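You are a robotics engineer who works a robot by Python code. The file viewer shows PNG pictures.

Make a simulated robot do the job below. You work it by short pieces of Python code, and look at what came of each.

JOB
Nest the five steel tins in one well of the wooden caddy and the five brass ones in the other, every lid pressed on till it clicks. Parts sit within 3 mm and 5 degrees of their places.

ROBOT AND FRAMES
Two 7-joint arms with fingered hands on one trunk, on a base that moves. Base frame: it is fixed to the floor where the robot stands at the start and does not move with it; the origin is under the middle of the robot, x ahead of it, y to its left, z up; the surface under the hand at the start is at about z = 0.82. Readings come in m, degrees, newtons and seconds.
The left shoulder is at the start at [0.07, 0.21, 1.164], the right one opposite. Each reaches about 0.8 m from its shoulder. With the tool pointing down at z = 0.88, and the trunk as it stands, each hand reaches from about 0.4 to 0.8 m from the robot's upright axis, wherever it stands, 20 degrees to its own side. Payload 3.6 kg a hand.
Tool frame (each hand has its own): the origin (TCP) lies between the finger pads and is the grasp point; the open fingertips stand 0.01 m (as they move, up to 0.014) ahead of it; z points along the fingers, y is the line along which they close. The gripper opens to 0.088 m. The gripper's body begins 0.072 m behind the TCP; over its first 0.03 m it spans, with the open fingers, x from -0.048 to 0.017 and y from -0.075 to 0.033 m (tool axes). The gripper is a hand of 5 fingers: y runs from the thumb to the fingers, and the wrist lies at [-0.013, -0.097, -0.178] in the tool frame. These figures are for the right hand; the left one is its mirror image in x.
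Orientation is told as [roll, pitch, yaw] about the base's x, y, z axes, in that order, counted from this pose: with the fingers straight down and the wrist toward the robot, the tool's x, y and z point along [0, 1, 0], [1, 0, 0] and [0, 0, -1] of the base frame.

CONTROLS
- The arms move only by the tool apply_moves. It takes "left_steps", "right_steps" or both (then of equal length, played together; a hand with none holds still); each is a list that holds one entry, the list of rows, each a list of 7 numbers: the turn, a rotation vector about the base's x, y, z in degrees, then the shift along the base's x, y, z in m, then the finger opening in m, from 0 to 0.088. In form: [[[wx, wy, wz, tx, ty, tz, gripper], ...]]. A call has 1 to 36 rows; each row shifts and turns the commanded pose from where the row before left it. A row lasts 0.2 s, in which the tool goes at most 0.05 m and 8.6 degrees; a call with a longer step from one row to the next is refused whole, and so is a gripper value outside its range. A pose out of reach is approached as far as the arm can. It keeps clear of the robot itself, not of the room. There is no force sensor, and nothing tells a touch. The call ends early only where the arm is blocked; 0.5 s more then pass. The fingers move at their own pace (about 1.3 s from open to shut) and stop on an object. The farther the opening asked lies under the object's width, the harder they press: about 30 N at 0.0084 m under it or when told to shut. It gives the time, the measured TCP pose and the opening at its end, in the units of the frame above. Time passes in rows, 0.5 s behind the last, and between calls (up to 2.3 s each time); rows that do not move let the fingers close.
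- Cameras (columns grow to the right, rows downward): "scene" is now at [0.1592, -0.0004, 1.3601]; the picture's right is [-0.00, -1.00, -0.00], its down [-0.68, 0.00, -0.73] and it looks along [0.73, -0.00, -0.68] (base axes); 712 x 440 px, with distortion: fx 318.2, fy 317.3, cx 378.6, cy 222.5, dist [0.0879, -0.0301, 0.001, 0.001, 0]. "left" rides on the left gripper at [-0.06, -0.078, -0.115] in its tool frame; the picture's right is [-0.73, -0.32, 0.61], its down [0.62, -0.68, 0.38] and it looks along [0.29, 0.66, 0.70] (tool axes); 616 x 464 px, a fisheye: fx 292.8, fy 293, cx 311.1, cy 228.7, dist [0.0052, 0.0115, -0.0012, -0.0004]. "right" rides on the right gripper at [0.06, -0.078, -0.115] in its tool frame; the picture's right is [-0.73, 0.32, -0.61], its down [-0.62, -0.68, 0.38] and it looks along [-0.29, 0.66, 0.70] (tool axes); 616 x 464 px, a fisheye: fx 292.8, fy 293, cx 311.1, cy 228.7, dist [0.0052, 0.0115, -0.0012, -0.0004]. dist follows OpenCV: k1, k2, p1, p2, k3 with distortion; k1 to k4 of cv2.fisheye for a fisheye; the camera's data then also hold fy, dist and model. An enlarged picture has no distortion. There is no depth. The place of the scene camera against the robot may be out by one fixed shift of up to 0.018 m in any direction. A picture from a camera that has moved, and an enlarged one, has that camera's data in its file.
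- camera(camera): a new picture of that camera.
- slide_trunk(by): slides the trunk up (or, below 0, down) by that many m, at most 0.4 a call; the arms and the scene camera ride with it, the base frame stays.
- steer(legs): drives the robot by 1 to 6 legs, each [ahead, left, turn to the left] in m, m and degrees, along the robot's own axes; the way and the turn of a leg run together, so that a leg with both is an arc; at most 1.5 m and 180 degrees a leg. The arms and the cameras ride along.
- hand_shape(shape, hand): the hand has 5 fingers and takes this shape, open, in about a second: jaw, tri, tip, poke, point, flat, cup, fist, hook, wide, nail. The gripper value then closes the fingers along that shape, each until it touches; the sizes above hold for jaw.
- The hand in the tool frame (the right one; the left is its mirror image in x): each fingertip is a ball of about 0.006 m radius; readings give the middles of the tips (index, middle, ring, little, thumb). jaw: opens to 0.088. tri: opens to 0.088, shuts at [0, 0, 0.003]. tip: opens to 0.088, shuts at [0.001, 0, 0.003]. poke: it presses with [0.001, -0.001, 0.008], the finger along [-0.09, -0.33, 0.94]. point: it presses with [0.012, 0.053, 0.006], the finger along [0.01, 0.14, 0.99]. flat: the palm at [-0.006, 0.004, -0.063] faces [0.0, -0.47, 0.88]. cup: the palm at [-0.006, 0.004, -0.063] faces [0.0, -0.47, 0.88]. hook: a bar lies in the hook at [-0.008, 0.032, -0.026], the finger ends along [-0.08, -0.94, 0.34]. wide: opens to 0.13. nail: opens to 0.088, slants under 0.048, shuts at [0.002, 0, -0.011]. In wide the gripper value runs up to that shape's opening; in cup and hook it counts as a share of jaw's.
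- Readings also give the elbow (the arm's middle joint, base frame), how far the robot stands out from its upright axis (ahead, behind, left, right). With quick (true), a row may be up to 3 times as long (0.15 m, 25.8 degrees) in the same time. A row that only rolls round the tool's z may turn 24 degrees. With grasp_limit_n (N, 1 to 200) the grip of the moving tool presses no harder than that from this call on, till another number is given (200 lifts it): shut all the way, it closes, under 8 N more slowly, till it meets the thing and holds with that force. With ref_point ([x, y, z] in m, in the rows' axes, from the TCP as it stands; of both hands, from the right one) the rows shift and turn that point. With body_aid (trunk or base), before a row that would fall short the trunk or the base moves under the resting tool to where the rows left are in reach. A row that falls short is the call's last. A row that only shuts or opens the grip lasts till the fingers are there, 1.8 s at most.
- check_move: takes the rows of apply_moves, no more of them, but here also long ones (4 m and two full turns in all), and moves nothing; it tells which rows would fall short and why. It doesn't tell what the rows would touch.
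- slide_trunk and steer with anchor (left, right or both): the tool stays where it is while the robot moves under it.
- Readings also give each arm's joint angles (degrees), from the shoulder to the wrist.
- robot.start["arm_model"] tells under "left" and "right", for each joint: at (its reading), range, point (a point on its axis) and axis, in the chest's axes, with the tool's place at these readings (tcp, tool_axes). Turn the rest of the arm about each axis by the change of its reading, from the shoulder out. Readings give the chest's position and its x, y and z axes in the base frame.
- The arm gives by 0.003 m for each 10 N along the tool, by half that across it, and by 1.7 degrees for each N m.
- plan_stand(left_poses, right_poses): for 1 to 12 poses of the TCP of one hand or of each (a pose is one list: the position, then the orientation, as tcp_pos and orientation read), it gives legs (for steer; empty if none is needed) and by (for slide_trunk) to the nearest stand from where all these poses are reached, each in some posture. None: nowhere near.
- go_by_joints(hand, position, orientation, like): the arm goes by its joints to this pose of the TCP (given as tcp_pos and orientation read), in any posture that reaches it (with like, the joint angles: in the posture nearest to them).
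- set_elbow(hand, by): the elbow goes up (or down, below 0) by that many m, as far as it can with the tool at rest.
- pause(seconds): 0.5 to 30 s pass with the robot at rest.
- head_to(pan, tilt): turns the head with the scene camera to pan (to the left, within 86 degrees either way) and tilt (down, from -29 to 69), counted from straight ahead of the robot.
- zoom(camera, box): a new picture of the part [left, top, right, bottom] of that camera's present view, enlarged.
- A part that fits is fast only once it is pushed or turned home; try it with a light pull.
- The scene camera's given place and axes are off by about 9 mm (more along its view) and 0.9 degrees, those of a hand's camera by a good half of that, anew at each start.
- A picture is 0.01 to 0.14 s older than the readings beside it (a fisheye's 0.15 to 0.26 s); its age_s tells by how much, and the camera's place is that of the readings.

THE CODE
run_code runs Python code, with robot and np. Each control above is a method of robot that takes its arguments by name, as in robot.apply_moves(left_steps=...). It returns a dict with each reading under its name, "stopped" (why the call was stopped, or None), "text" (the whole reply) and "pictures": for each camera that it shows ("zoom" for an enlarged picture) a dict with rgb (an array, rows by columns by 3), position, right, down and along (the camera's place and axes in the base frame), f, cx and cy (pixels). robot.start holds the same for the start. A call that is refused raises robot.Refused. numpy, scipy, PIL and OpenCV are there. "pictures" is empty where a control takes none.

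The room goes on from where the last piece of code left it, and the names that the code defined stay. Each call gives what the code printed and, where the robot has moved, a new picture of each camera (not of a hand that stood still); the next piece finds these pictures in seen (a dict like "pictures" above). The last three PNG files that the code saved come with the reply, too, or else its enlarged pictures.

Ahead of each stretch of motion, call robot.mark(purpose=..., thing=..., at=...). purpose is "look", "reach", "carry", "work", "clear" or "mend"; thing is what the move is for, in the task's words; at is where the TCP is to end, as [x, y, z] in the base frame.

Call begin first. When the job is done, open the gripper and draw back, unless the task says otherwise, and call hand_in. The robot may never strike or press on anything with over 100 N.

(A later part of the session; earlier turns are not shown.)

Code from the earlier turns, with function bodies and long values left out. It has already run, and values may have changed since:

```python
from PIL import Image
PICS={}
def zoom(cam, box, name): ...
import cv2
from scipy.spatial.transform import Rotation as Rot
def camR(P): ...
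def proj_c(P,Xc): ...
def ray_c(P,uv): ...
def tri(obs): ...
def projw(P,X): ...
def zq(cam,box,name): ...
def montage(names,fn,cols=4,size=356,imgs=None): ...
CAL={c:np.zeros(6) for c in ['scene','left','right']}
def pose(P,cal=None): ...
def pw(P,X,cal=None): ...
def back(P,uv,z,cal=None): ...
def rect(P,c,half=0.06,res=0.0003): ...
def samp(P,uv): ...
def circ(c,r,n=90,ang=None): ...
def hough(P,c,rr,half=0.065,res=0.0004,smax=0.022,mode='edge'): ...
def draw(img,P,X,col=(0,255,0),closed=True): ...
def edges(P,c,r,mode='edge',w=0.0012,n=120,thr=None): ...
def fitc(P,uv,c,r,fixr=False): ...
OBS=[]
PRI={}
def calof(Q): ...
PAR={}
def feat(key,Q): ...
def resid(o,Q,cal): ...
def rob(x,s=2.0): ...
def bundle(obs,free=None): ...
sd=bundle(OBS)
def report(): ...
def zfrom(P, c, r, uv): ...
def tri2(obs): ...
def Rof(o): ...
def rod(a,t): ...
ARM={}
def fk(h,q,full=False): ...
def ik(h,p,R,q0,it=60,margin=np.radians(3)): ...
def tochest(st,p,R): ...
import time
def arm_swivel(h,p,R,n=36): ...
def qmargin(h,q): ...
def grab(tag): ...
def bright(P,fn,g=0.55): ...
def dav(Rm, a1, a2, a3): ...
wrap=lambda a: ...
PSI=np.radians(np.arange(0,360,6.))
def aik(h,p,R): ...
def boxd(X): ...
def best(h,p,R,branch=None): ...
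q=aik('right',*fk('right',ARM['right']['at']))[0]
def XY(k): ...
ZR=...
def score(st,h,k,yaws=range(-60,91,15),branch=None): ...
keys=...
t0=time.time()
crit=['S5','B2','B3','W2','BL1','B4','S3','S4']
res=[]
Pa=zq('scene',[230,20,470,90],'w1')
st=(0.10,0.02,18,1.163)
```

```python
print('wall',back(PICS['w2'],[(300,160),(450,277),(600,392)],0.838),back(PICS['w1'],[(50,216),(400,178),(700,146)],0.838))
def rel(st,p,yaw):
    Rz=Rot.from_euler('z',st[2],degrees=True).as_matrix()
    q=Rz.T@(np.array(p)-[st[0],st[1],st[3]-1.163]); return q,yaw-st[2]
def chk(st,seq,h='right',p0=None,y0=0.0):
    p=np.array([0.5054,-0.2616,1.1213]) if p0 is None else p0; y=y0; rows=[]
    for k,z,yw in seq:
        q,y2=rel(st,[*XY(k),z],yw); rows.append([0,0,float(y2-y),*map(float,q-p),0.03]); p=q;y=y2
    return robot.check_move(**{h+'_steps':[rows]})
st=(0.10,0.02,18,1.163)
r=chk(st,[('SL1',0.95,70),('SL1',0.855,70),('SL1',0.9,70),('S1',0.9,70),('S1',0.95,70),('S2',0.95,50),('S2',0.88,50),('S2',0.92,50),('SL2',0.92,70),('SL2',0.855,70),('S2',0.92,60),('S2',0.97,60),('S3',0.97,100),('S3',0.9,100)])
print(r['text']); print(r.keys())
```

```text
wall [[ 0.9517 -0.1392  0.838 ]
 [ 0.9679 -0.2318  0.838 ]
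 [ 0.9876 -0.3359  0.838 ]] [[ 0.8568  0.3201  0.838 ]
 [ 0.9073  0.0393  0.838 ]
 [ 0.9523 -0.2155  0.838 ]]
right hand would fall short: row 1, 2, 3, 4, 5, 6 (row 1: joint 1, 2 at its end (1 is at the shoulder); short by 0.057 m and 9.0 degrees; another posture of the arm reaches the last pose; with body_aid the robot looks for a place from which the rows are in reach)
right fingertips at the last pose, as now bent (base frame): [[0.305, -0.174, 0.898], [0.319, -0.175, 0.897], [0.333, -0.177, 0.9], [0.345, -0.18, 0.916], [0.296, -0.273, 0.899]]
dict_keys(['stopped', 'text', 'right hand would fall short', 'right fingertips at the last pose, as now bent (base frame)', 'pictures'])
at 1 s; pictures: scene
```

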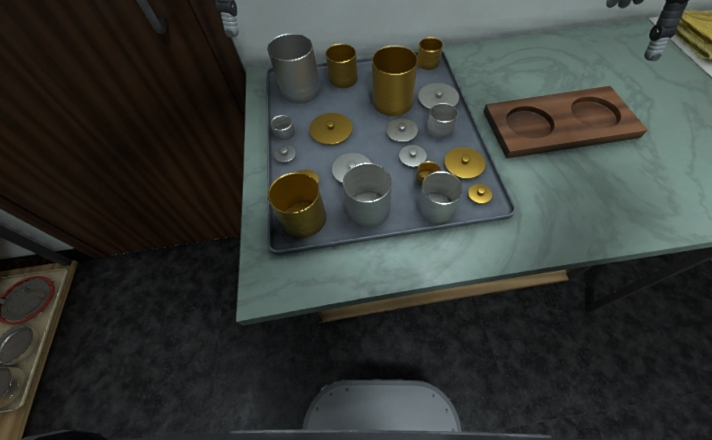

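```python
def chkm(st,seq):
    p=np.array([0.5251,0.1576,1.1341]); y=0; rows=[]
    for k,z,yw in seq:
        q,y2=rel(st,[*XY(k),z],yw); q=q*[1,-1,1]; y2=-y2; rows.append([0,0,float(y2-y),*map(float,q-p),0.03]); p=q;y=y2
    return robot.check_move(left_steps=[rows])['text'].split('\n')[0]
def best2(h,p,R):
    Q,E,W=aik(h,p,R)
    if not len(Q): return -99,None
    m=ARM[h]; mg=np.degrees(np.minimum(Q-m['rg'][:,0],m['rg'][:,1]-Q)); mg[:,3]=np.minimum(mg[:,3],np.degrees(Q[:,3])-20)
    t=np.linspace(0,1,6)[:,None,None]; F=E[None]*(1-t)+W*t; U=m['S']*(1-(0.5+t/2))+E[None]*(0.5+t/2)
    cl=np.minimum(boxd(F).min(0),boxd(U).min(0))-0.055
    sc=np.minimum(mg.min(1),cl*500)
    sc[(Q[:,1]>np.pi/2)|(Q[:,2]>0)|(Q[:,5]>0)|(Q[:,4]<0)]=-99
    i=sc.argmax(); return sc[i],np.degrees(Q[i])
def score2(st,k,yaws=range(-30,106,10)):
    out=[]
    for y in yaws:
        out.append((min(best2('right',*tochest(st,[*XY(k),z],Rof([0,0,y+st[2]])))[0] for z in ZR[k]),y+st[2]))
    return out
for st in [(0.10,0.02,18,1.163),(0.13,-0.08,10,1.163),(0.03,-0.10,0,1.163)]:
    print(st, 'yaws',[y+st[2] for y in range(-30,106,15)])
    for k in keys:
        print('  ',k,'\t',' '.join(f'{s:4.0f}' if s>-50 else '   .' for s,y in score2(st,k,range(-30,106,15))))
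```

```text
(0.1, 0.02, 18, 1.163) yaws [-12, 3, 18, 33, 48, 63, 78, 93, 108, 123]
   S5 	   14   20   25   29   31   23    4    .    .    .
   B5 	   13   18   23   29   32   29   24   15    3    .
   B2 	   24   30   28   19    .    .    .    .    .    .
   BL3 	   23   29   36   33   23    1    .    .    .    .
   B3 	   18   24   29   33   30   18    .    .    .    .
   SL5 	   18   24   32   37   37   33   26   15    4    .
   W1 	    .    .    .    .    .    .    .    .    .    .
   W2 	    .    .    .    .    .    .    .    .    .    .
   BL1 	    .    .    .    .    .    .    .    .    .    .
   B1 	    .    .    .    .    0    5   10   16   21   17
   BL2 	   10   12   14   18   18   20   24   29   35   35
   B4 	    2    7    9    6    5    6    9   13   18   24
   S3 	    .    .    .    .    .    .    .    .    7    9
   S4 	    .    .    .    .    .    .    .    5   10   16
   SL1 	   11   16   19   25   30   35   40   39   37   26
   S1 	   14   18   24   29   34   36   37   36   26   15
   S2 	    8   13   21   25   29   29   24   18   13    5
   SL2 	    4    6    6    8   12   17   23   29   25   19
   SL3 	   10   16   22   24   28   34   33   29   22   14
   SL4 	    7    9   11   10   12   16   20   26   32   28
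   BL4 	    .    .    .    .    .    .    .   16   12    7
   BL5 	   14   18   22   27   34   38   38   36   26   16
(0.13, -0.08, 10, 1.163) yaws [-20, -5, 10, 25, 40, 55, 70, 85, 100, 115]
   S5 	    .    .    .    .    .    .    .    .    .    .
   B5 	   15   20   25   30   33   35   32   24   13    .
   B2 	   15   22   24   20    8    .    .    .    .    .
   BL3 	    5   19   23   22   15    .    .    .    .    .
   B3 	    .    .    .    2    .    .    .    .    .    .
   SL5 	   16   22   28   33   37   39   35   28   17    5
   W1 	    7   10   17   19   21   24   18   13    8    0
   W2 	    4   11   16   17   14   11    8    1    .    .
   BL1 	    .    .    .    .    .    .    .    4   10   15
   B1 	    7    6    3    2    3    6   10   15   21   27
   BL2 	    .    2    7   12   18   23   25   26   25   23
   B4 	    .    .   -4    3   11   16   21   25   27   26
   S3 	    .    .    .    .    .    .    .    1    6   12
   S4 	   -2    2    8   10    8    9   11   14   19   25
   SL1 	    .    0    7   12   16   18   19   18   16   13
   S1 	    .    .    5   10   13   14   14   12    3    .
   S2 	   11   14   20   25   28   32   35   34   25   17
   SL2 	   10   11   15   15   16   19   23   29   35   31
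   SL3 	   12   15   21   27   33   36   40   37   33   23
   SL4 	    5    9   15   20   25   28   31   35   38   35
   BL4 	    5    4    3    3    6   10   15   20   26   26
   BL5 	    7   12   17   23   27   29   29   28   25   20
(0.03, -0.1, 0, 1.163) yaws [-30, -15, 0, 15, 30, 45, 60, 75, 90, 105]
   S5 	    .    .    .    .    .    .    .    .    .    .
   B5 	    .    .    .    .    .    .    .    .    .    .
   B2 	    .    .    .    .    .    .    .    .    .    .
   BL3 	    .    .    .    .    .    .    .    .    .    .
   B3 	    .    .    .    .    .    .    .    .    .    .
   SL5 	    .    .    5    6    .    .    .    .    .    .
   W1 	   16   21   26   29   32   30   24   14    0    .
   W2 	   19   23   29   30   27   21    7    .    .    .
   BL1 	    9   11   14   16   18   21   26   31   34   28
   B1 	   10   15   19   23   30   35   39   39   36   27
   BL2 	    .    .    .    2    6    9   10   10    6    .
   B4 	    .    .    .    3    8   13   15   16   16   14
   S3 	    8   12   16   18   18   20   24   29   35   29
   S4 	   -6    1    8   13   19   25   30   31   30   28
   SL1 	    .    .    .    .    .    .    .    .    .    .
   S1 	    .    .    .    .    .    .    .    .    .    .
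   S2 	   15   20   25   31   36   37   35   26   14    .
   SL2 	   12   16   21   27   33   36   36   35   32   21
   SL3 	   10   16   21   24   26   27   26   21    .    .
   SL4 	    .    5   11   16   19   21   22   21   19   15
   BL4 	   13   17   22   28   34   37   39   36   31   22
   BL5 	    .    .    .    .    .    .    .    .    .    .
at 1 s; pictures: none, as the robot has not moved
```

```python
import io,contextlib
def route(Y):
    A=[('SL1',0.95),('SL1',0.855),('S1',0.9),('S1',0.95),('S2',0.95),('S2',0.88),('SL2',0.92),('SL2',0.855),('S2',0.92),('S3',0.97),('S3',0.9),('SL3',0.95),('SL3',0.855),('S3',0.94),('S3',1.0),('S4',1.0),('S4',0.92),('SL4',0.95),('SL4',0.855),('S4',0.95),('S4',1.04),('S5',1.04),('S5',0.93)]
    B=[('SL5',0.97),('SL5',0.855),('S5',0.97),('SL2',1.0),('W2',1.0),('W2',0.95),('BL1',0.97),('BL1',0.855),('B1',0.88),('B1',0.95),('B2',0.95),('B2',0.88),('B2',1.0),('BL2',1.0),('BL2',0.855)]
    C=[('BL2',0.97),('B2',0.97),('B2',0.9),('B3',0.97),('B3',0.9),('BL3',0.95),('BL3',0.855),('B3',0.92),('B3',1.02),('B4',1.02),('B4',0.92),('BL4',0.97),('BL4',0.855),('B4',0.95),('B4',1.04),('B5',1.04),('B5',0.93),('BL5',0.97),('BL5',0.855),('B5',0.97),('W1',0.98)]
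    return [[(k,z,Y[k]) for k,z in S] for S in (A,B,C)]
Y=dict(SL1=70,S1=65,S2=55,SL2=80,S3=105,SL3=65,S4=105,SL4=90,S5=40,SL5=40,W2=10,W1=30,BL1=100,B1=100,B2=10,BL2=90,B3=30,BL3=45,B4=100,BL4=85,B5=40,BL5=70)
for st in [(0.10,0.02,18,1.163),(0.12,-0.03,15,1.163),(0.12,-0.03,15,1.21)]:
    print(st)
    for S in route(Y):
        try: print('   ',chkm(st,S))
        except Exception as e: print('   ',e)
```

```text
(0.1, 0.02, 18, 1.163)
    every row is in reach
    every row is in reach
    row 21 goes too far
(0.12, -0.03, 15, 1.163)
    every row is in reach
    every row is in reach
    row 21 goes too far
(0.12, -0.03, 15, 1.21)
    every row is in reach
    every row is in reach
    row 21 goes too far
at 1 s; pictures: scene
```

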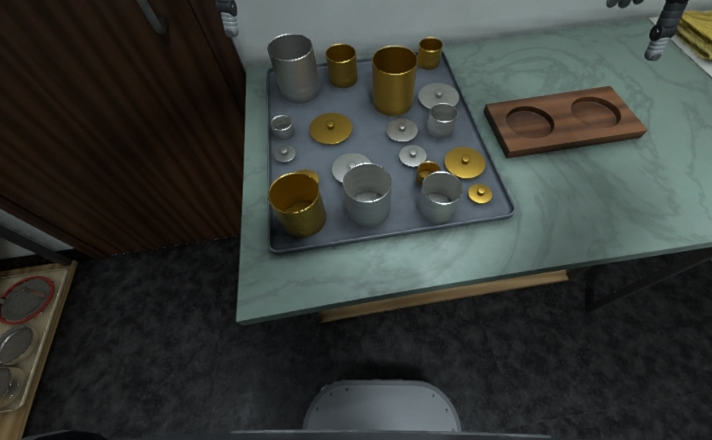

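```python
Y1=dict(SL1=60,S1=60,S2=60,SL2=60,S3=70,SL3=60,S4=70,SL4=70,S5=40,SL5=40,W2=20,W1=30,BL1=70,B1=70,B2=15,BL2=70,B3=35,BL3=45,B4=75,BL4=70,B5=45,BL5=50)
for st in [(0.10,0.02,18,1.163),(0.11,-0.02,15,1.163),(0.09,-0.03,20,1.163)]:
  for YY in (Y1,):
    print(st)
    A,B,C=route(YY)
    for S in (A,B,C[:12],C[10:]):
        try: print('   ',chkm(st,S))
        except Exception as e: print('   ',e)
```

```text
(0.1, 0.02, 18, 1.163)
    left hand would fall short: row 10, 11, 14, 15, 16, 17, 20, 21 (row 10: joint 4 at its end (1 is at the shoulder); short by 0.035 m and 2.0 degrees; another posture of the arm reaches the last pose; with body_aid the robot looks for a place from which the rows are in reach)
    every row is in reach
    every row is in reach
    every row is in reach
(0.11, -0.02, 15, 1.163)
    left hand would fall short: row 10, 11, 14, 15, 16, 17 (row 10: joint 4 at its end (1 is at the shoulder); short by 0.04 m and 2.0 degrees; another posture of the arm reaches the last pose; with body_aid the robot looks for a place from which the rows are in reach)
    every row is in reach
    every row is in reach
    every row is in reach
(0.09, -0.03, 20, 1.163)
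    left hand would fall short: row 10, 11, 14, 15, 16 (row 10: joint 4 at its end (1 is at the shoulder); short by 0.034 m and 2.0 degrees; another posture of the arm reaches the last pose; with body_aid the robot looks for a place from which the rows are in reach)
    every row is in reach
    every row is in reach
    every row is in reach
at 1 s; pictures: scene
```

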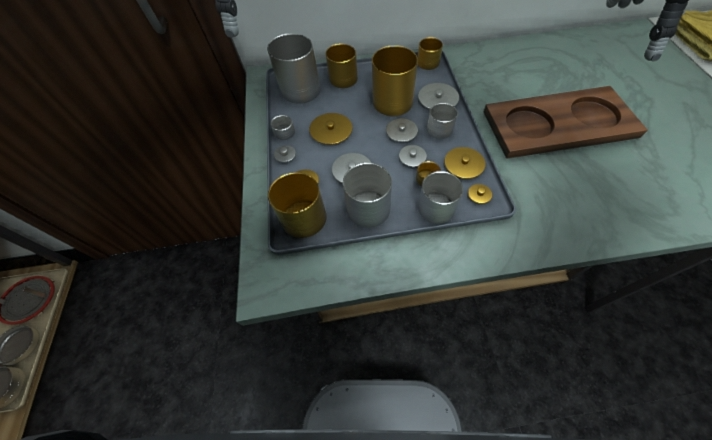

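```python
robot.mark(purpose='reach',thing='steel tins and lids',at=[0.66,-0.07,1.12])
r=robot.steer(legs=[[0.098,0.005,18]])
print(r['text'])
r=robot.head_to(pan=-20,tilt=55)
print(r['text'])
```

```text
time: 3.0
left_tcp_pos: [0.5508, 0.3324, 1.1339]
left_orientation: [0.0, 0.3, 17.9]
left_width: 0.088
left_shape: jaw
left_fingertips: [[-0.0053, 0.0492, 0.0024], [0.0092, 0.0504, 0.0031], [0.0232, 0.0501, 0.0005], [0.0359, 0.0481, -0.0157], [0.0, -0.0501, 0.0007]]
left_joint angles: [116.7, 47.5, -94.8, 110.6, 79.1, -81.0, 64.3]
left_elbow: [0.2314, 0.5024, 1.2627]
right_tcp_pos: [0.6588, -0.0727, 1.1204]
right_orientation: [0.0, 0.3, 17.9]
right_width: 0.0875
right_shape: jaw
right_fingertips: [[0.005, 0.049, 0.0018], [-0.0091, 0.0497, 0.0032], [-0.0228, 0.05, -0.0009], [-0.0366, 0.0487, -0.0162], [-0.0004, -0.0507, 0.0012]]
right_joint angles: [-16.7, 135.6, 21.8, 115.8, 100.3, -44.0, 51.3]
right_elbow: [0.3786, -0.3272, 1.3741]
trunk travel left (down, up): [-0.7, 0.24]
robot x, y, heading: [0.0961, 0.0199, 17.8]
stands out: [0.591, 0.267, 0.482, 0.495]
chest position: [0.1024, 0.0207, 1.1645]
chest axes: [[0.9519, 0.3065, -0.0035], [-0.3065, 0.9519, -0.0001], [0.0033, 0.0012, 1.0]]
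head pan, tilt: [0.1, 60.1]
time: 4.3
left_tcp_pos: [0.5504, 0.3327, 1.1344]
left_orientation: [0.0, 0.2, 17.9]
left_width: 0.088
left_shape: jaw
left_fingertips: [[-0.0053, 0.0492, 0.0024], [0.0092, 0.0504, 0.0031], [0.0232, 0.0501, 0.0005], [0.0359, 0.0481, -0.0157], [0.0, -0.0501, 0.0007]]
left_joint angles: [116.7, 47.6, -94.8, 110.7, 79.1, -81.0, 64.3]
left_elbow: [0.2314, 0.5024, 1.2627]
right_tcp_pos: [0.6585, -0.0737, 1.1209]
right_orientation: [0.1, 0.2, 17.9]
right_width: 0.0875
right_shape: jaw
right_fingertips: [[0.005, 0.049, 0.0018], [-0.0091, 0.0497, 0.0032], [-0.0228, 0.05, -0.0009], [-0.0366, 0.0487, -0.0162], [-0.0004, -0.0507, 0.0012]]
right_joint angles: [-16.6, 135.6, 21.8, 115.8, 100.3, -44.0, 51.3]
right_elbow: [0.3786, -0.3272, 1.3741]
trunk travel left (down, up): [-0.7, 0.24]
robot x, y, heading: [0.0961, 0.0198, 17.8]
stands out: [0.59, 0.267, 0.482, 0.496]
chest position: [0.1007, 0.0219, 1.1652]
chest axes: [[0.9519, 0.3064, -0.0026], [-0.3064, 0.9519, 0.0002], [0.0025, 0.0006, 1.0]]
head pan, tilt: [-20.1, 54.9]
at 4 s; pictures: scene, right, left
```

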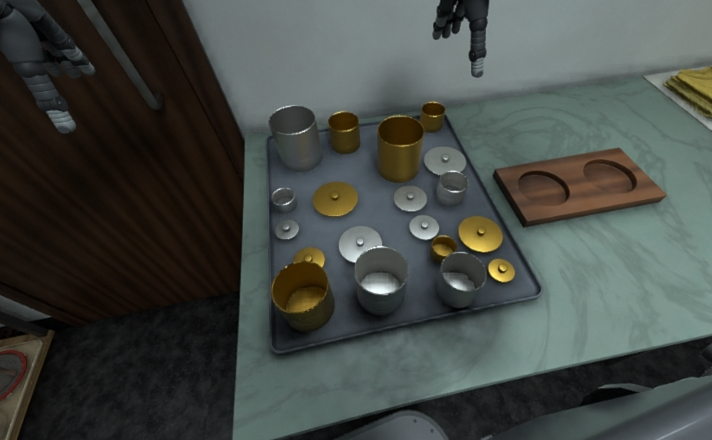

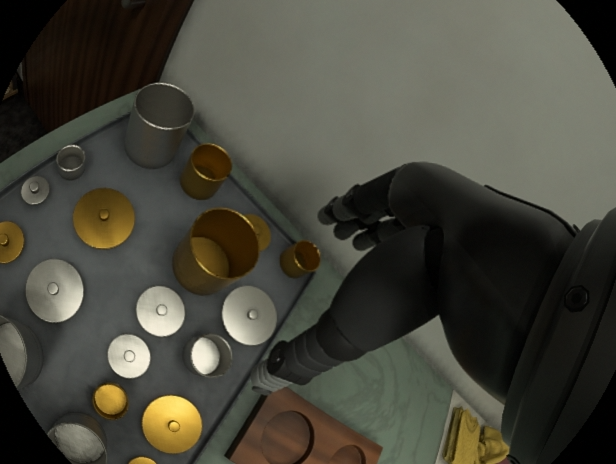

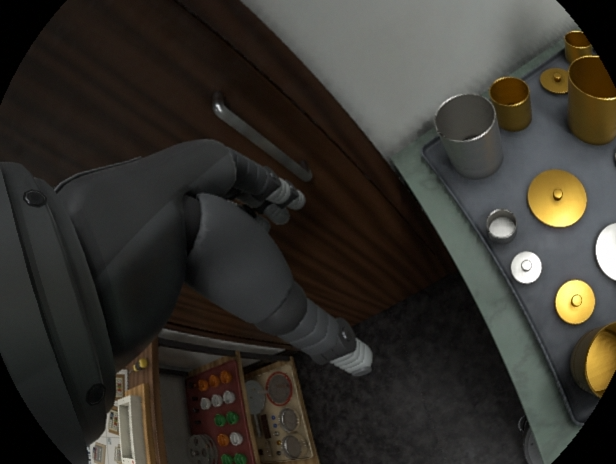

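```python
VIEW={}   # view id -> 6 corrections (rotvec world, shift world)
def pose(P,cal=None):
    cal=CAL if cal is None else cal
    c=cal[P['cam']]
    if 'R0' not in P: P['R0']=camR(P)
    R0=P['R0']; R=R0@rv(c[:3]); p=P['position']+R0@c[3:6]
    d=cal.get(P.get('view'))
    if d is not None: p=p+d[3:]; R=rv(d[:3])@R
    return R,p
def rv(v):
    t=np.sqrt(v@v)
    return np.eye(3) if t<1e-12 else rod(v/t,t)
CAMS=['scene','left','right']; VIEWS=[]
def calof(Q): return {c:np.array([Q[f'{c}{j}'] for j in range(6)]) for c in CAMS+[v+':' for v in VIEWS]}|{v:np.array([Q[f'{v}:{j}'] for j in range(6)]) for v in VIEWS}
def calof(Q):
    d={c:np.array([Q[f'{c}{j}'] for j in range(6)]) for c in CAMS}
    d.update({v:np.array([Q[f'{v}:{j}'] for j in range(6)]) for v in VIEWS}); return d
def addview(v,sp=0.0006,sr=0.12):
    if v in VIEWS: return
    VIEWS.append(v)
    if 'scene' in v: sp,sr=0.0015,0.2
    for j in range(6): PAR[f'{v}:{j}']=0.0; PRI[f'{v}:{j}']=(0,np.radians(sr) if j<3 else sp)
    CAL[v]=np.zeros(6)
for n,P in PICS.items():
    if n.startswith('0_'): P['view']='0_'+P['cam']; addview(P['view'])
def grab(tag,cams=CAMS):
    for c in cams:
        P=robot.camera(camera=c)['pictures'][c]; P['cam']=c; P['view']=f'{tag}_{c}'; PICS[f'{tag}_{c}']=P; addview(P['view'])
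def zat(tag,cam,X,name,pad=1.25,minh=None):
    P0=PICS[f'{tag}_{cam}']; uv=pw(P0,X); H,W=P0['rgb'].shape[:2]
    lo,hi=uv.min(0),uv.max(0); m=(lo+hi)/2; hw,hh=(hi-lo)/2*pad+4
    if cam=='scene': hh=max(hh,hw/1.6,minh or 30); hw=hh*1.6
    else: hw=hh=max(hw,hh,minh or 22)
    b=[max(m[0]-hw,0),max(m[1]-hh,0),min(m[0]+hw,W),min(m[1]+hh,H)]
    P=zq(cam,b,name); P['view']=P0['view']; return P
def visible(tag,cam,X):
    P0=PICS[f'{tag}_{cam}']; R,p=pose(P0); Xc=(X-p)@R; uv=pw(P0,X); H,W=P0['rgb'].shape[:2]
    ok=(uv[:,0]>2)&(uv[:,0]<W-2)&(uv[:,1]>2)&(uv[:,1]<H-2)&(Xc[:,2]/np.linalg.norm(Xc,axis=1)>np.cos(np.radians(60)))
    return ok.mean()
def meas(P,c,r,mode,smax=0.005,dr=0.0012,verbose=False):
    b=hough(P,c,r+np.arange(-dr,dr+1e-9,0.0003),half=r+smax+0.004,res=0.0003,smax=smax,mode='ridge' if mode=='ridge' else 'edge')
    c,r=b[1],b[2]
    for it in range(2):
        uv=edges(P,c,r,mode,w=0.0009)
        if len(uv)<15: return None
        c,r,res=fitc(P,uv,c,r)
    g=np.abs(res)<0.3
    return c,r,uv[g],res[g]
def observe(tag,cams,keys,smax=0.005,minn=55,show=None):
    names=[];ims=[]
    for cam in cams:
        for k in keys:
            c,r=feat(k,PAR); X=circ(c,r,24)
            if visible(tag,cam,X)<0.8: continue
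            n=f'{tag}_{cam}_{k}'
            try: P=zat(tag,cam,X,n)
            except robot.Refused as e: print(n,e); continue
            m=meas(P,c,r,'edge' if k[1]=='L' else 'ridge',smax)
            if m is None or len(m[2])<minn:
                print(f'[{n} poor]',end=' '); continue
            OBS.append(dict(pic=n,key=k,uv=m[2]))
            print(f'{n}:{len(m[2])} d=({(m[0][0]-c[0])*1000:.1f},{(m[0][1]-c[1])*1000:.1f},r{(m[1]-r)*1000:.2f})',end=' | ')
            im=P['rgb'].copy()
            for u in m[2]: cv2.circle(im,(int(round(u[0])),int(round(u[1]))),2,(255,0,0),-1)
            names.append(n); ims.append(im)
    print()
    if show and names: montage(names,show,cols=6,size=250,imgs=ims)
from scipy.sparse import lil_matrix
def okeys(o):
    P=PICS[o['pic']]; k=o['key']; base=k.split('_')[0]
    ks=[k+'x',k+'y',k+'z' if k+'z' in PAR else 'zL',k+'r' if k+'r' in PAR else base+'r']
    return ks+[f"{P['cam']}{j}" for j in range(6)]+[f"{P['view']}:{j}" for j in range(6)]
def ores(o,v):
    P=PICS[o['pic']]
    if 'dc' not in o:
        uv=o['uv']; idx=np.linspace(0,len(uv)-1,min(len(uv),40)).astype(int); o['dc']=ray_c(P,uv[idx])
    R,p=pose(P,{P['cam']:v[4:10],P['view']:v[10:16]}); d=o['dc']@R.T; t=(v[2]-p[2])/d[:,2]; X=p+d*t[:,None]
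    tm=np.abs(t).mean()
    if 't0' not in o: o['t0']=tm
    return (np.linalg.norm(X[:,:2]-v[:2],axis=1)-v[3])*1000*o['t0']/tm
LIN=[]  # linear ties: (dict name->coef, value, sigma)
def bundle(obs=None,iters=6):
    obs=OBS if obs is None else obs
    names=list(PAR); ix={k:i for i,k in enumerate(names)}; x=np.array([PAR[k] for k in names]); n=len(x)
    for it in range(iters):
        H=np.eye(n)*1.0; g=np.zeros(n)
        for o in obs:
            I=np.array([ix[k] for k in okeys(o)]); v=x[I]; r0=ores(o,v); J=np.zeros((len(r0),16))
            for j in range(16):
                u=v.copy(); u[j]+=1e-6; J[:,j]=(ores(o,u)-r0)/1e-6
            sg=(0.12 if o['key'][1]=='L' else 0.22)/o.get('w',1); w=(4/40)/sg**2/(1+(r0/(2*sg))**2)
            H[np.ix_(I,I)]+=J.T@(J*w[:,None]); g[I]+=J.T@(r0*w); o['rms']=float(np.sqrt((r0**2).mean()))
        for k,(m,s) in PRI.items(): H[ix[k],ix[k]]+=1/s**2; g[ix[k]]+=(x[ix[k]]-m)/s**2
        for co,val,s in LIN:
            I=np.array([ix[k] for k in co]); a=np.array(list(co.values()),float); H[np.ix_(I,I)]+=np.outer(a,a)/s**2; g[I]+=a*(a@x[I]-val)/s**2
        dx=-np.linalg.solve(H,g); x+=dx
        if np.abs(dx).max()<2e-5: break
    PAR.update(zip(names,x)); CAL.update(calof(PAR))
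    global sd,COV,IX
    COV=np.linalg.inv(H); IX=ix; sd=dict(zip(names,np.sqrt(np.diag(COV))))
def report(ks=None):
    for k in ks or sorted(set(o['key'] for o in OBS)):
        c,r=feat(k,PAR); print(k,c,round(r*2000,1),'sd',[round(float(sd.get(k+a,sd['zL'])*1000),1) for a in 'xyz'])
    for c in CAMS: print(c,np.degrees(CAL[c][:3]).round(2),(CAL[c][3:]*1000).round(1),'sd',np.round([np.degrees(sd.get(f'{c}{j}',0)) for j in range(3)]+[1000*sd.get(f'{c}{j}',0) for j in range(3,6)],2))
    print('worst',sorted([(round(o['rms'],2),o['pic']) for o in OBS])[::-1][:6])
for o in OBS: o.pop('dc',None); o.pop('t0',None)
for i in range(1,6):
    LIN+= [({f'S{i}z':1,f'B{i}z':-1},0,0.0004),({f'S{i}r':1,f'B{i}r':-1},0,0.0005),({f'SL{i}r':1,f'BL{i}r':-1},0,0.0002)]
ALL=[f'{m}{l}{i}' for m in 'SB' for l in ['','L'] for i in range(1,6)]
grab('2'); observe('2',CAMS,ALL,smax=0.008,show='m.png')
bundle(); report()
```

```text
2_scene_S1:92 d=(-1.6,-0.2,r-0.08) | 2_scene_S2:91 d=(-1.7,0.7,r-0.13) | 2_scene_S3:68 d=(-0.3,-0.0,r-0.83) | 2_scene_S4:74 d=(-0.1,0.8,r-0.81) | 2_scene_S5:88 d=(-2.6,-0.3,r-0.19) | 2_scene_SL1:111 d=(-1.2,-0.0,r-0.14) | 2_scene_SL2:120 d=(-1.1,0.6,r-0.03) | 2_scene_SL3:112 d=(-1.4,0.5,r-0.05) | 2_scene_SL4:90 d=(-1.0,0.3,r-0.12) | 2_scene_SL5:98 d=(-1.7,0.6,r-0.09) | 2_scene_B1:75 d=(-1.3,0.8,r0.04) | 2_scene_B2:114 d=(-2.3,0.8,r-0.11) | 2_scene_B3:112 d=(-2.4,0.2,r-0.19) | 2_scene_B4:85 d=(5.6,-2.0,r0.17) | 2_scene_B5:116 d=(-2.0,0.7,r-0.17) | 2_scene_BL1:120 d=(-1.0,0.9,r-0.06) | 2_scene_BL2:67 d=(-1.0,-0.0,r-0.17) | [2_scene_BL3 poor] 2_scene_BL4:120 d=(-1.1,0.8,r-0.03) | 2_scene_BL5:66 d=(-1.5,0.2,r-0.23) | 2_left_S1:87 d=(3.4,7.1,r0.08) | 2_left_S5:97 d=(4.1,6.8,r0.19) | 2_left_SL1:120 d=(3.4,6.8,r-0.15) | 2_left_B3:115 d=(4.0,6.6,r0.07) | 2_left_BL2:120 d=(3.2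,6.5,r0.02) | 2_left_BL3:67 d=(4.2,5.4,r-0.69) | 2_left_BL5:120 d=(3.8,6.6,r0.06) | 2_right_S1:107 d=(2.3,3.1,r-0.04) | 2_right_S2:75 d=(2.9,2.6,r-0.86) | 2_right_S5:93 d=(2.3,3.0,r-0.06) | 2_right_SL1:119 d=(2.2,3.5,r-0.10) | 2_right_SL2:120 d=(2.1,2.9,r0.03) | 2_right_SL3:120 d=(2.4,3.1,r-0.08) | 2_right_SL4:120 d=(1.9,3.3,r0.13) | 2_right_SL5:120 d=(2.6,2.8,r-0.06) | 2_right_B1:65 d=(1.6,2.6,r0.07) | 2_right_B2:117 d=(2.5,3.1,r0.05) | 2_right_B3:99 d=(2.3,2.9,r0.01) | 2_right_B5:80 d=(2.9,3.3,r-0.24) | 2_right_BL3:65 d=(2.4,2.3,r-1.01) | 2_right_BL4:120 d=(2.2,2.7,r0.11) | 2_right_BL5:98 d=(2.3,3.3,r-0.06) | 
B1 [ 0.5266 -0.0861  0.8589] 39.8 sd [2.2, 2.1, 2.7]
B2 [ 0.8889 -0.1127  0.8755] 53.6 sd [3.6, 2.7, 2.7]
B3 [0.8284 0.094  0.8942] 65.7 sd [3.3, 2.3, 2.6]
B4 [0.4356 0.1422 0.9132] 77.9 sd [1.8, 1.6, 2.6]
B5 [ 0.7473 -0.023   0.9313] 89.6 sd [2.9, 2.3, 2.5]
BL1 [ 0.4878 -0.1807  0.8371] 43.0 sd [2.2, 2.3, 2.8]
BL2 [0.5173 0.1516 0.8371] 55.0 sd [2.0, 1.7, 2.8]
BL3 [ 0.8561 -0.0282  0.8371] 67.5 sd [3.4, 2.5, 2.8]
BL4 [ 0.564  -0.1619  0.8371] 78.9 sd [2.4, 2.4, 2.8]
BL5 [0.6594 0.1114 0.8371] 91.0 sd [2.5, 2.0, 2.8]
S1 [0.6502 0.2092 0.858 ] 41.9 sd [2.5, 1.9, 2.7]
S2 [ 0.6611 -0.1227  0.8753] 53.8 sd [2.7, 2.4, 2.7]
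S3 [ 0.4596 -0.0987  0.894 ] 65.9 sd [2.0, 2.1, 2.6]
S4 [0.4568 0.0264 0.913 ] 77.1 sd [1.9, 1.8, 2.6]
S5 [0.7873 0.191  0.9316] 89.8 sd [3.1, 2.2, 2.5]
SL1 [0.5859 0.1986 0.8371] 43.2 sd [2.3, 1.8, 2.8]
SL2 [ 0.5822 -0.0602  0.8371] 55.1 sd [2.3, 2.1, 2.8]
SL3 [ 0.6543 -0.0403  0.8371] 67.1 sd [2.6, 2.2, 2.8]
SL4 [0.549  0.0611 0.8371] 79.0 sd [2.2, 1.8, 2.8]
SL5 [ 0.7587 -0.1266  0.8371] 91.3 sd [3.1, 2.5, 2.8]
scene [ 0.42 -0.25 -0.05] [-4.   0.5  3.8] sd [0.14 0.17 0.18 1.96 2.07 2.17]
left [-0.28  0.44  0.34] [-2.5  5.3  0.6] sd [0.13 0.11 0.13 1.83 1.87 1.92]
right [ 0.02 -0.23 -0.16] [4.1 1.9 0.1] sd [0.12 0.1  0.13 2.29 1.91 2.17]
worst [(1.09, '2_right_S2'), (0.91, '2_scene_S3'), (0.64, '2_scene_S4'), (0.41, '0_right_SLe'), (0.4, '0_scene_Sb'), (0.32, '0_right_BLa')]
at 4 s; pictures: m.png
```

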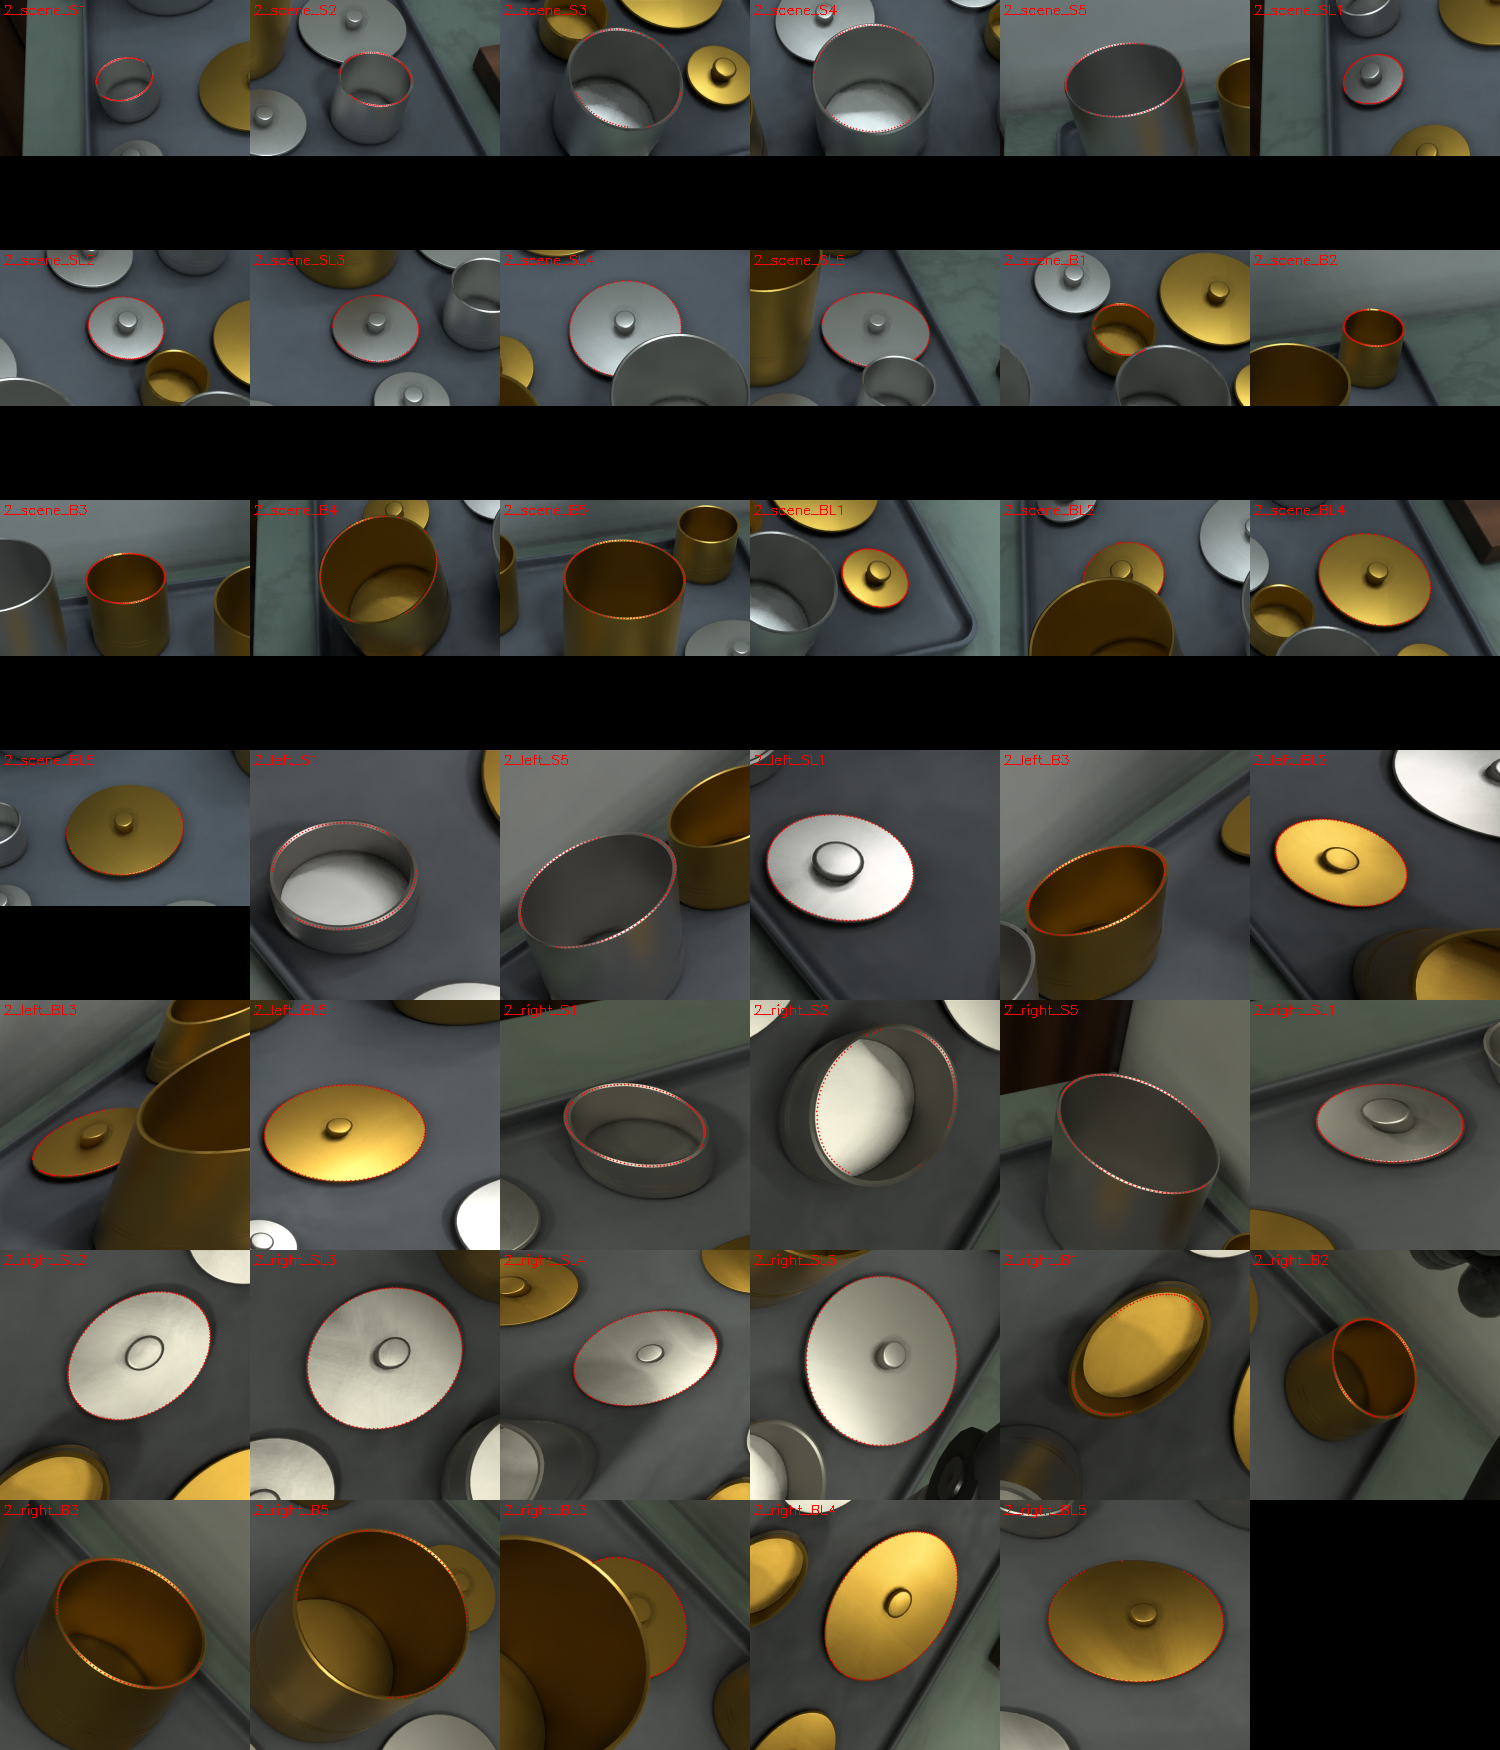

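```python
OBS[:]=[o for o in OBS if o['pic'] not in ('2_right_S2','2_scene_S3','2_scene_S4','2_right_B1','0_right_SLe')]
bundle()
c,_=feat('SL1',PAR)
ST=(0.1007,0.0219,17.85,1.165)
tgt=[float(c[0]),float(c[1]),1.03]
s,q=best2('right',*tochest(ST,tgt,Rof([0,0,70]))); print(s,q)
robot.mark(purpose='reach',thing='lid of the smallest steel tin',at=[float(c[0]),float(c[1]),0.845])
r=robot.hand_shape(shape='tri',hand='right')
print(r['right_fingertips'],r['right_width'])
r=robot.go_by_joints(hand='right',position=tgt,orientation=[0,0,70],like=[float(a) for a in q])
print(r['text'])
```

```text
35.684464024340464 [ 112.7979   25.9552 -111.3155  100.5756   93.9303  -41.3552   24.4074]
[[0.0072, 0.0489, 0.002], [-0.0063, 0.0504, 0.0029], [-0.0215, -0.0047, -0.042], [-0.0298, -0.0081, -0.048], [-0.0004, -0.0507, 0.0012]] 0.0861
time: 9.8
left_tcp_pos: [0.5495, 0.3317, 1.135]
left_orientation: [0.0, 0.2, 17.9]
left_width: 0.088
left_shape: jaw
left_fingertips: [[-0.0053, 0.0492, 0.0024], [0.0092, 0.0504, 0.0031], [0.0232, 0.0501, 0.0005], [0.0359, 0.0481, -0.0157], [0.0, -0.0501, 0.0007]]
left_joint angles: [116.8, 47.6, -94.7, 110.7, 79.1, -81.1, 64.3]
left_elbow: [0.2325, 0.5022, 1.2681]
right_tcp_pos: [0.586, 0.1982, 1.0305]
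right_orientation: [0.2, 0.0, 70.0]
right_width: 0.0861
right_shape: tri
right_fingertips: [[0.0072, 0.0489, 0.002], [-0.0063, 0.0504, 0.0029], [-0.0206, -0.006, -0.0467], [-0.0306, -0.0067, -0.0513], [-0.0004, -0.0507, 0.0012]]
right_joint angles: [113.5, 26.2, -111.2, 101.3, 94.1, -41.5, 24.8]
right_elbow: [0.518, -0.1853, 1.2685]
trunk travel left (down, up): [-0.7, 0.24]
robot x, y, heading: [0.0961, 0.0199, 17.8]
stands out: [0.59, 0.267, 0.483, 0.39]
chest position: [0.1015, 0.0209, 1.1626]
chest axes: [[0.9519, 0.3064, -0.003], [-0.3064, 0.9519, -0.0005], [0.0027, 0.0014, 1.0]]
head pan, tilt: [-20.1, 54.9]
at 10 s; pictures: scene, right
```

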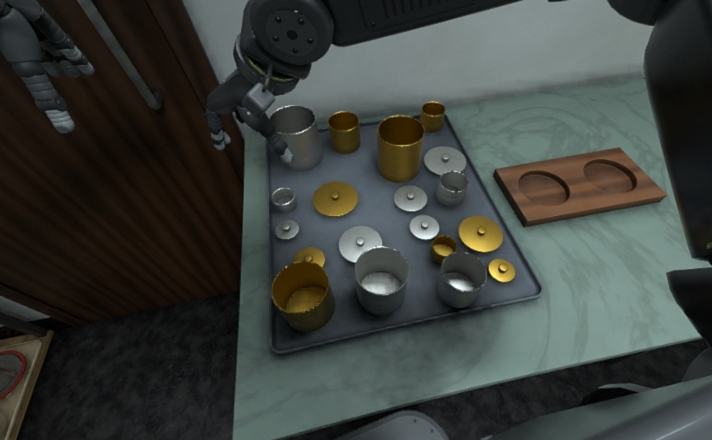

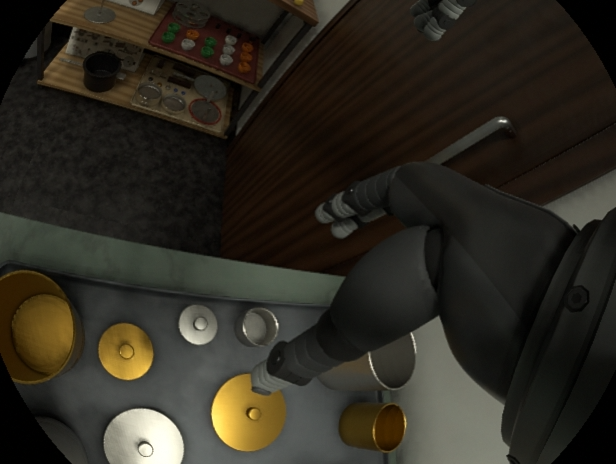

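```python
LOG=[('3',r)]
grab('3',['right','scene'])
observe('3',['right'],['SL1','BL2','BL5','SL4','S1','B3','B4','S5'],smax=0.008,show='m.png')
bundle(); report(['SL1','S1','BL2','B4'])
P=PICS['3_right_S1']; c,rr=feat('S1',PAR)
A=rect(P,c,0.028,0.00008); B=rect(PICS['2_left_S1'],c,0.028,0.00008)
Image.fromarray(np.clip(np.hstack([A,B])*1.4,0,255).astype(np.uint8)).save('r.png')
```

```text
3_right_SL1:120 d=(2.5,0.6,r0.06) | 3_right_BL2:120 d=(2.3,0.4,r0.16) | 3_right_BL5:93 d=(3.1,0.3,r0.17) | 3_right_S1:95 d=(2.8,0.6,r0.14) | 3_right_B3:107 d=(4.2,0.1,r0.21) | 3_right_S5:59 d=(3.7,1.4,r0.40) | 
SL1 [0.5847 0.1995 0.8389] 43.0 sd [1.6, 1.3, 2.6]
S1 [0.6487 0.2102 0.8594] 41.8 sd [1.8, 1.4, 2.5]
BL2 [0.5164 0.1527 0.8389] 54.8 sd [1.3, 1.1, 2.6]
B4 [0.4353 0.1433 0.9143] 77.6 sd [1.1, 1.0, 2.4]
scene [ 0.4  -0.25 -0.08] [-5.6  0.2  4.4] sd [0.14 0.17 0.18 1.33 1.81 1.98]
left [-0.31  0.47  0.31] [-3.3  6.3  0.7] sd [0.12 0.11 0.13 1.57 1.33 1.66]
right [ 0.04 -0.24 -0.16] [ 2.2  0.6 -0.7] sd [0.12 0.09 0.13 1.64 1.25 1.74]
worst [(0.4, '0_right_BLa'), (0.3, '0_left_Be'), (0.25, '2_right_B5'), (0.25, '0_scene_Sb'), (0.24, '0_scene_Sd'), (0.23, '2_right_B3')]
at 10 s; pictures: m.png, r.png
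```

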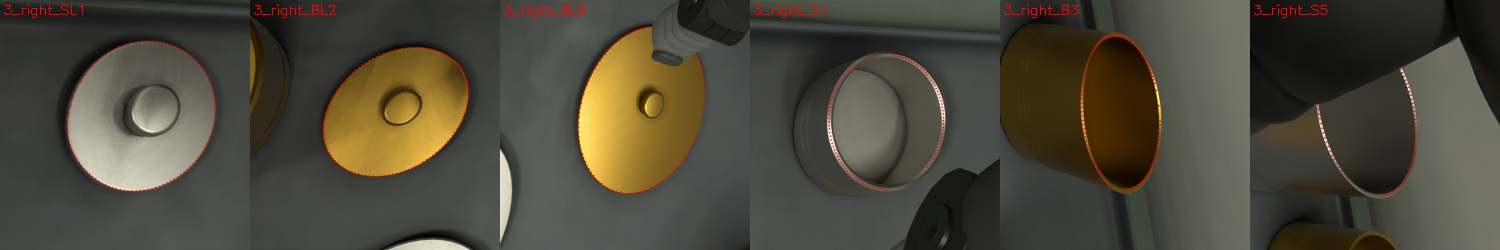

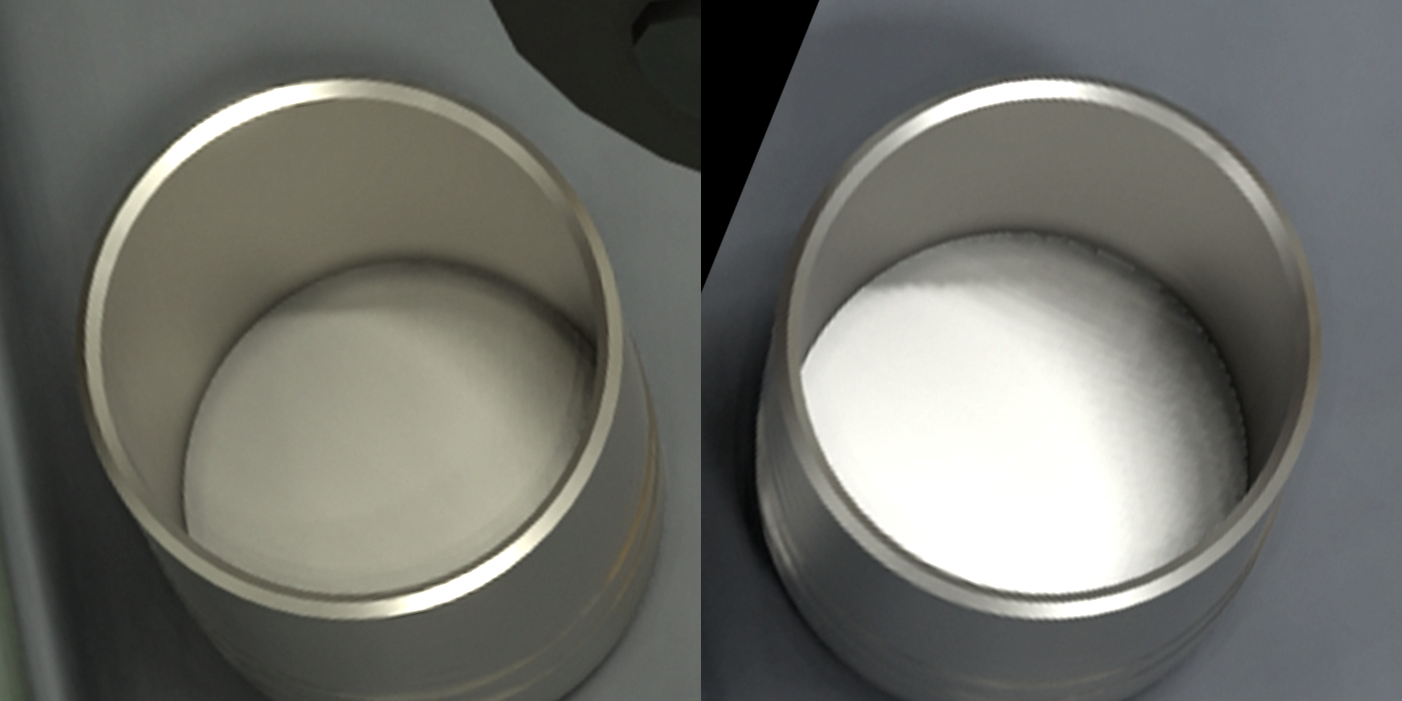

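```python
CMD=dict(p=np.array(tgt),yaw=70.0,g=0.088)
def path(wps,vmax=0.045,acc=0.014,rad=0.03,vend=None):
    """wps: (x,y,z,yaw,g[,vcap]); rounded corners, eased speed. Returns rows and end state"""
    P=[np.r_[CMD['p'],CMD['yaw'],CMD['g'],vmax]]+[np.r_[w[:5],w[5] if len(w)>5 else vmax].astype(float) for w in wps]
    D=[P[0].copy()]; D[0][5]=P[1][5]
    def seg(a,b,v):
        n=max(2,int(np.linalg.norm(b[:3]-a[:3])/0.001)+int(abs(b[3]-a[3])*2)+1)
        for t in np.linspace(0,1,n)[1:]: x=a+(b-a)*t; x[5]=v; D.append(x)
    cur=P[0]
    for i in range(1,len(P)):
        if i<len(P)-1:
            l1=np.linalg.norm(P[i][:3]-P[i-1][:3]); l2=np.linalg.norm(P[i+1][:3]-P[i][:3])
            rr=rad[i-1] if hasattr(rad,'__len__') else rad
            a=P[i]+(P[i-1]-P[i])*min(rr/max(l1,1e-9),0.5); b=P[i]+(P[i+1]-P[i])*min(rr/max(l2,1e-9),0.5)
            seg(cur,a,P[i][5])
            for t in np.linspace(0,1,40)[1:]:
                x=(1-t)**2*a+2*t*(1-t)*P[i]+t*t*b; x[5]=P[i][5]*(1-t)+P[i+1][5]*t; D.append(x)
            cur=b
        else: seg(cur,P[i],P[i][5])
    D=np.array(D); d=np.diff(D,axis=0); dl=np.linalg.norm(d[:,:3],axis=1)
    ds=np.maximum(np.maximum(dl,np.abs(d[:,3])/8.0*D[1:,5]),1e-9)
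    v=D[:,5].copy(); v[0]=v[-1]=min(0.004,v.min())
    for i in range(1,len(v)): v[i]=min(v[i],np.sqrt(v[i-1]**2+2*acc*ds[i-1]))
    for i in range(len(v)-2,-1,-1): v[i]=min(v[i],np.sqrt(v[i+1]**2+2*acc*ds[i]))
    T=np.r_[0,np.cumsum(ds/((v[1:]+v[:-1])/2))]; n=max(1,int(np.ceil(T[-1]-1e-6)))
    S=np.stack([np.interp(np.linspace(0,T[-1],n+1),T,D[:,j]) for j in range(5)],1)
    return [[0.,0.,float(b[3]-a[3]),*map(float,b[:3]-a[:3]),float(np.clip(b[4],0,0.088))] for a,b in zip(S[:-1],S[1:])]
def run(rows,check=True,**kw):
    assert len(rows)<=36,len(rows)
    if check:
        t=robot.check_move(right_steps=[rows])['text'].split('\n')[0]
        if 'every row' not in t: print('NOT RUN:',t); raise RuntimeError(t)
    r=robot.apply_moves(right_steps=[rows],**kw); A=np.array(rows)
    CMD['p']=CMD['p']+A[:,3:6].sum(0); CMD['yaw']+=A[:,2].sum(); CMD['g']=A[-1,6]
    global LAST; LAST=r; LOG.append((dict(CMD),r))
    print(f"t={r['time']} rows={len(rows)} stopped={r['stopped']} cmd={CMD['p']} tcp-cmd={((np.array(r['right_tcp_pos'])-CMD['p'])*1000).round(1)} ori={r['right_orientation']} w={r['right_width']} q={r['right_joint angles']}")
    print('   tips',r['right_fingertips'][0],r['right_fingertips'][1],r['right_fingertips'][4])
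    if r['stopped']: print(r['text'])
    return r
def move(wps,**kw):
    pk={k:kw.pop(k) for k in ['vmax','acc','rad'] if k in kw}
    return run(path(wps,**pk),**kw)
c,_=feat('SL1',PAR)
r=move([(c[0],c[1],0.885,70,0.032)])
```

```text
t=11.6 rows=6 stopped=None cmd=[0.5847 0.1995 0.885 ] tcp-cmd=[ 1.1  0.7 -1.7] ori=[0.2, 0.0, 70.0] w=0.0277 q=[99.6, 22.1, -120.6, 98.6, 70.2, -29.3, 39.1]
   tips [0.0074, 0.0187, 0.002] [-0.0071, 0.0188, 0.0025] [0.001, -0.0176, 0.002]
at 12 s; pictures: scene, right
```

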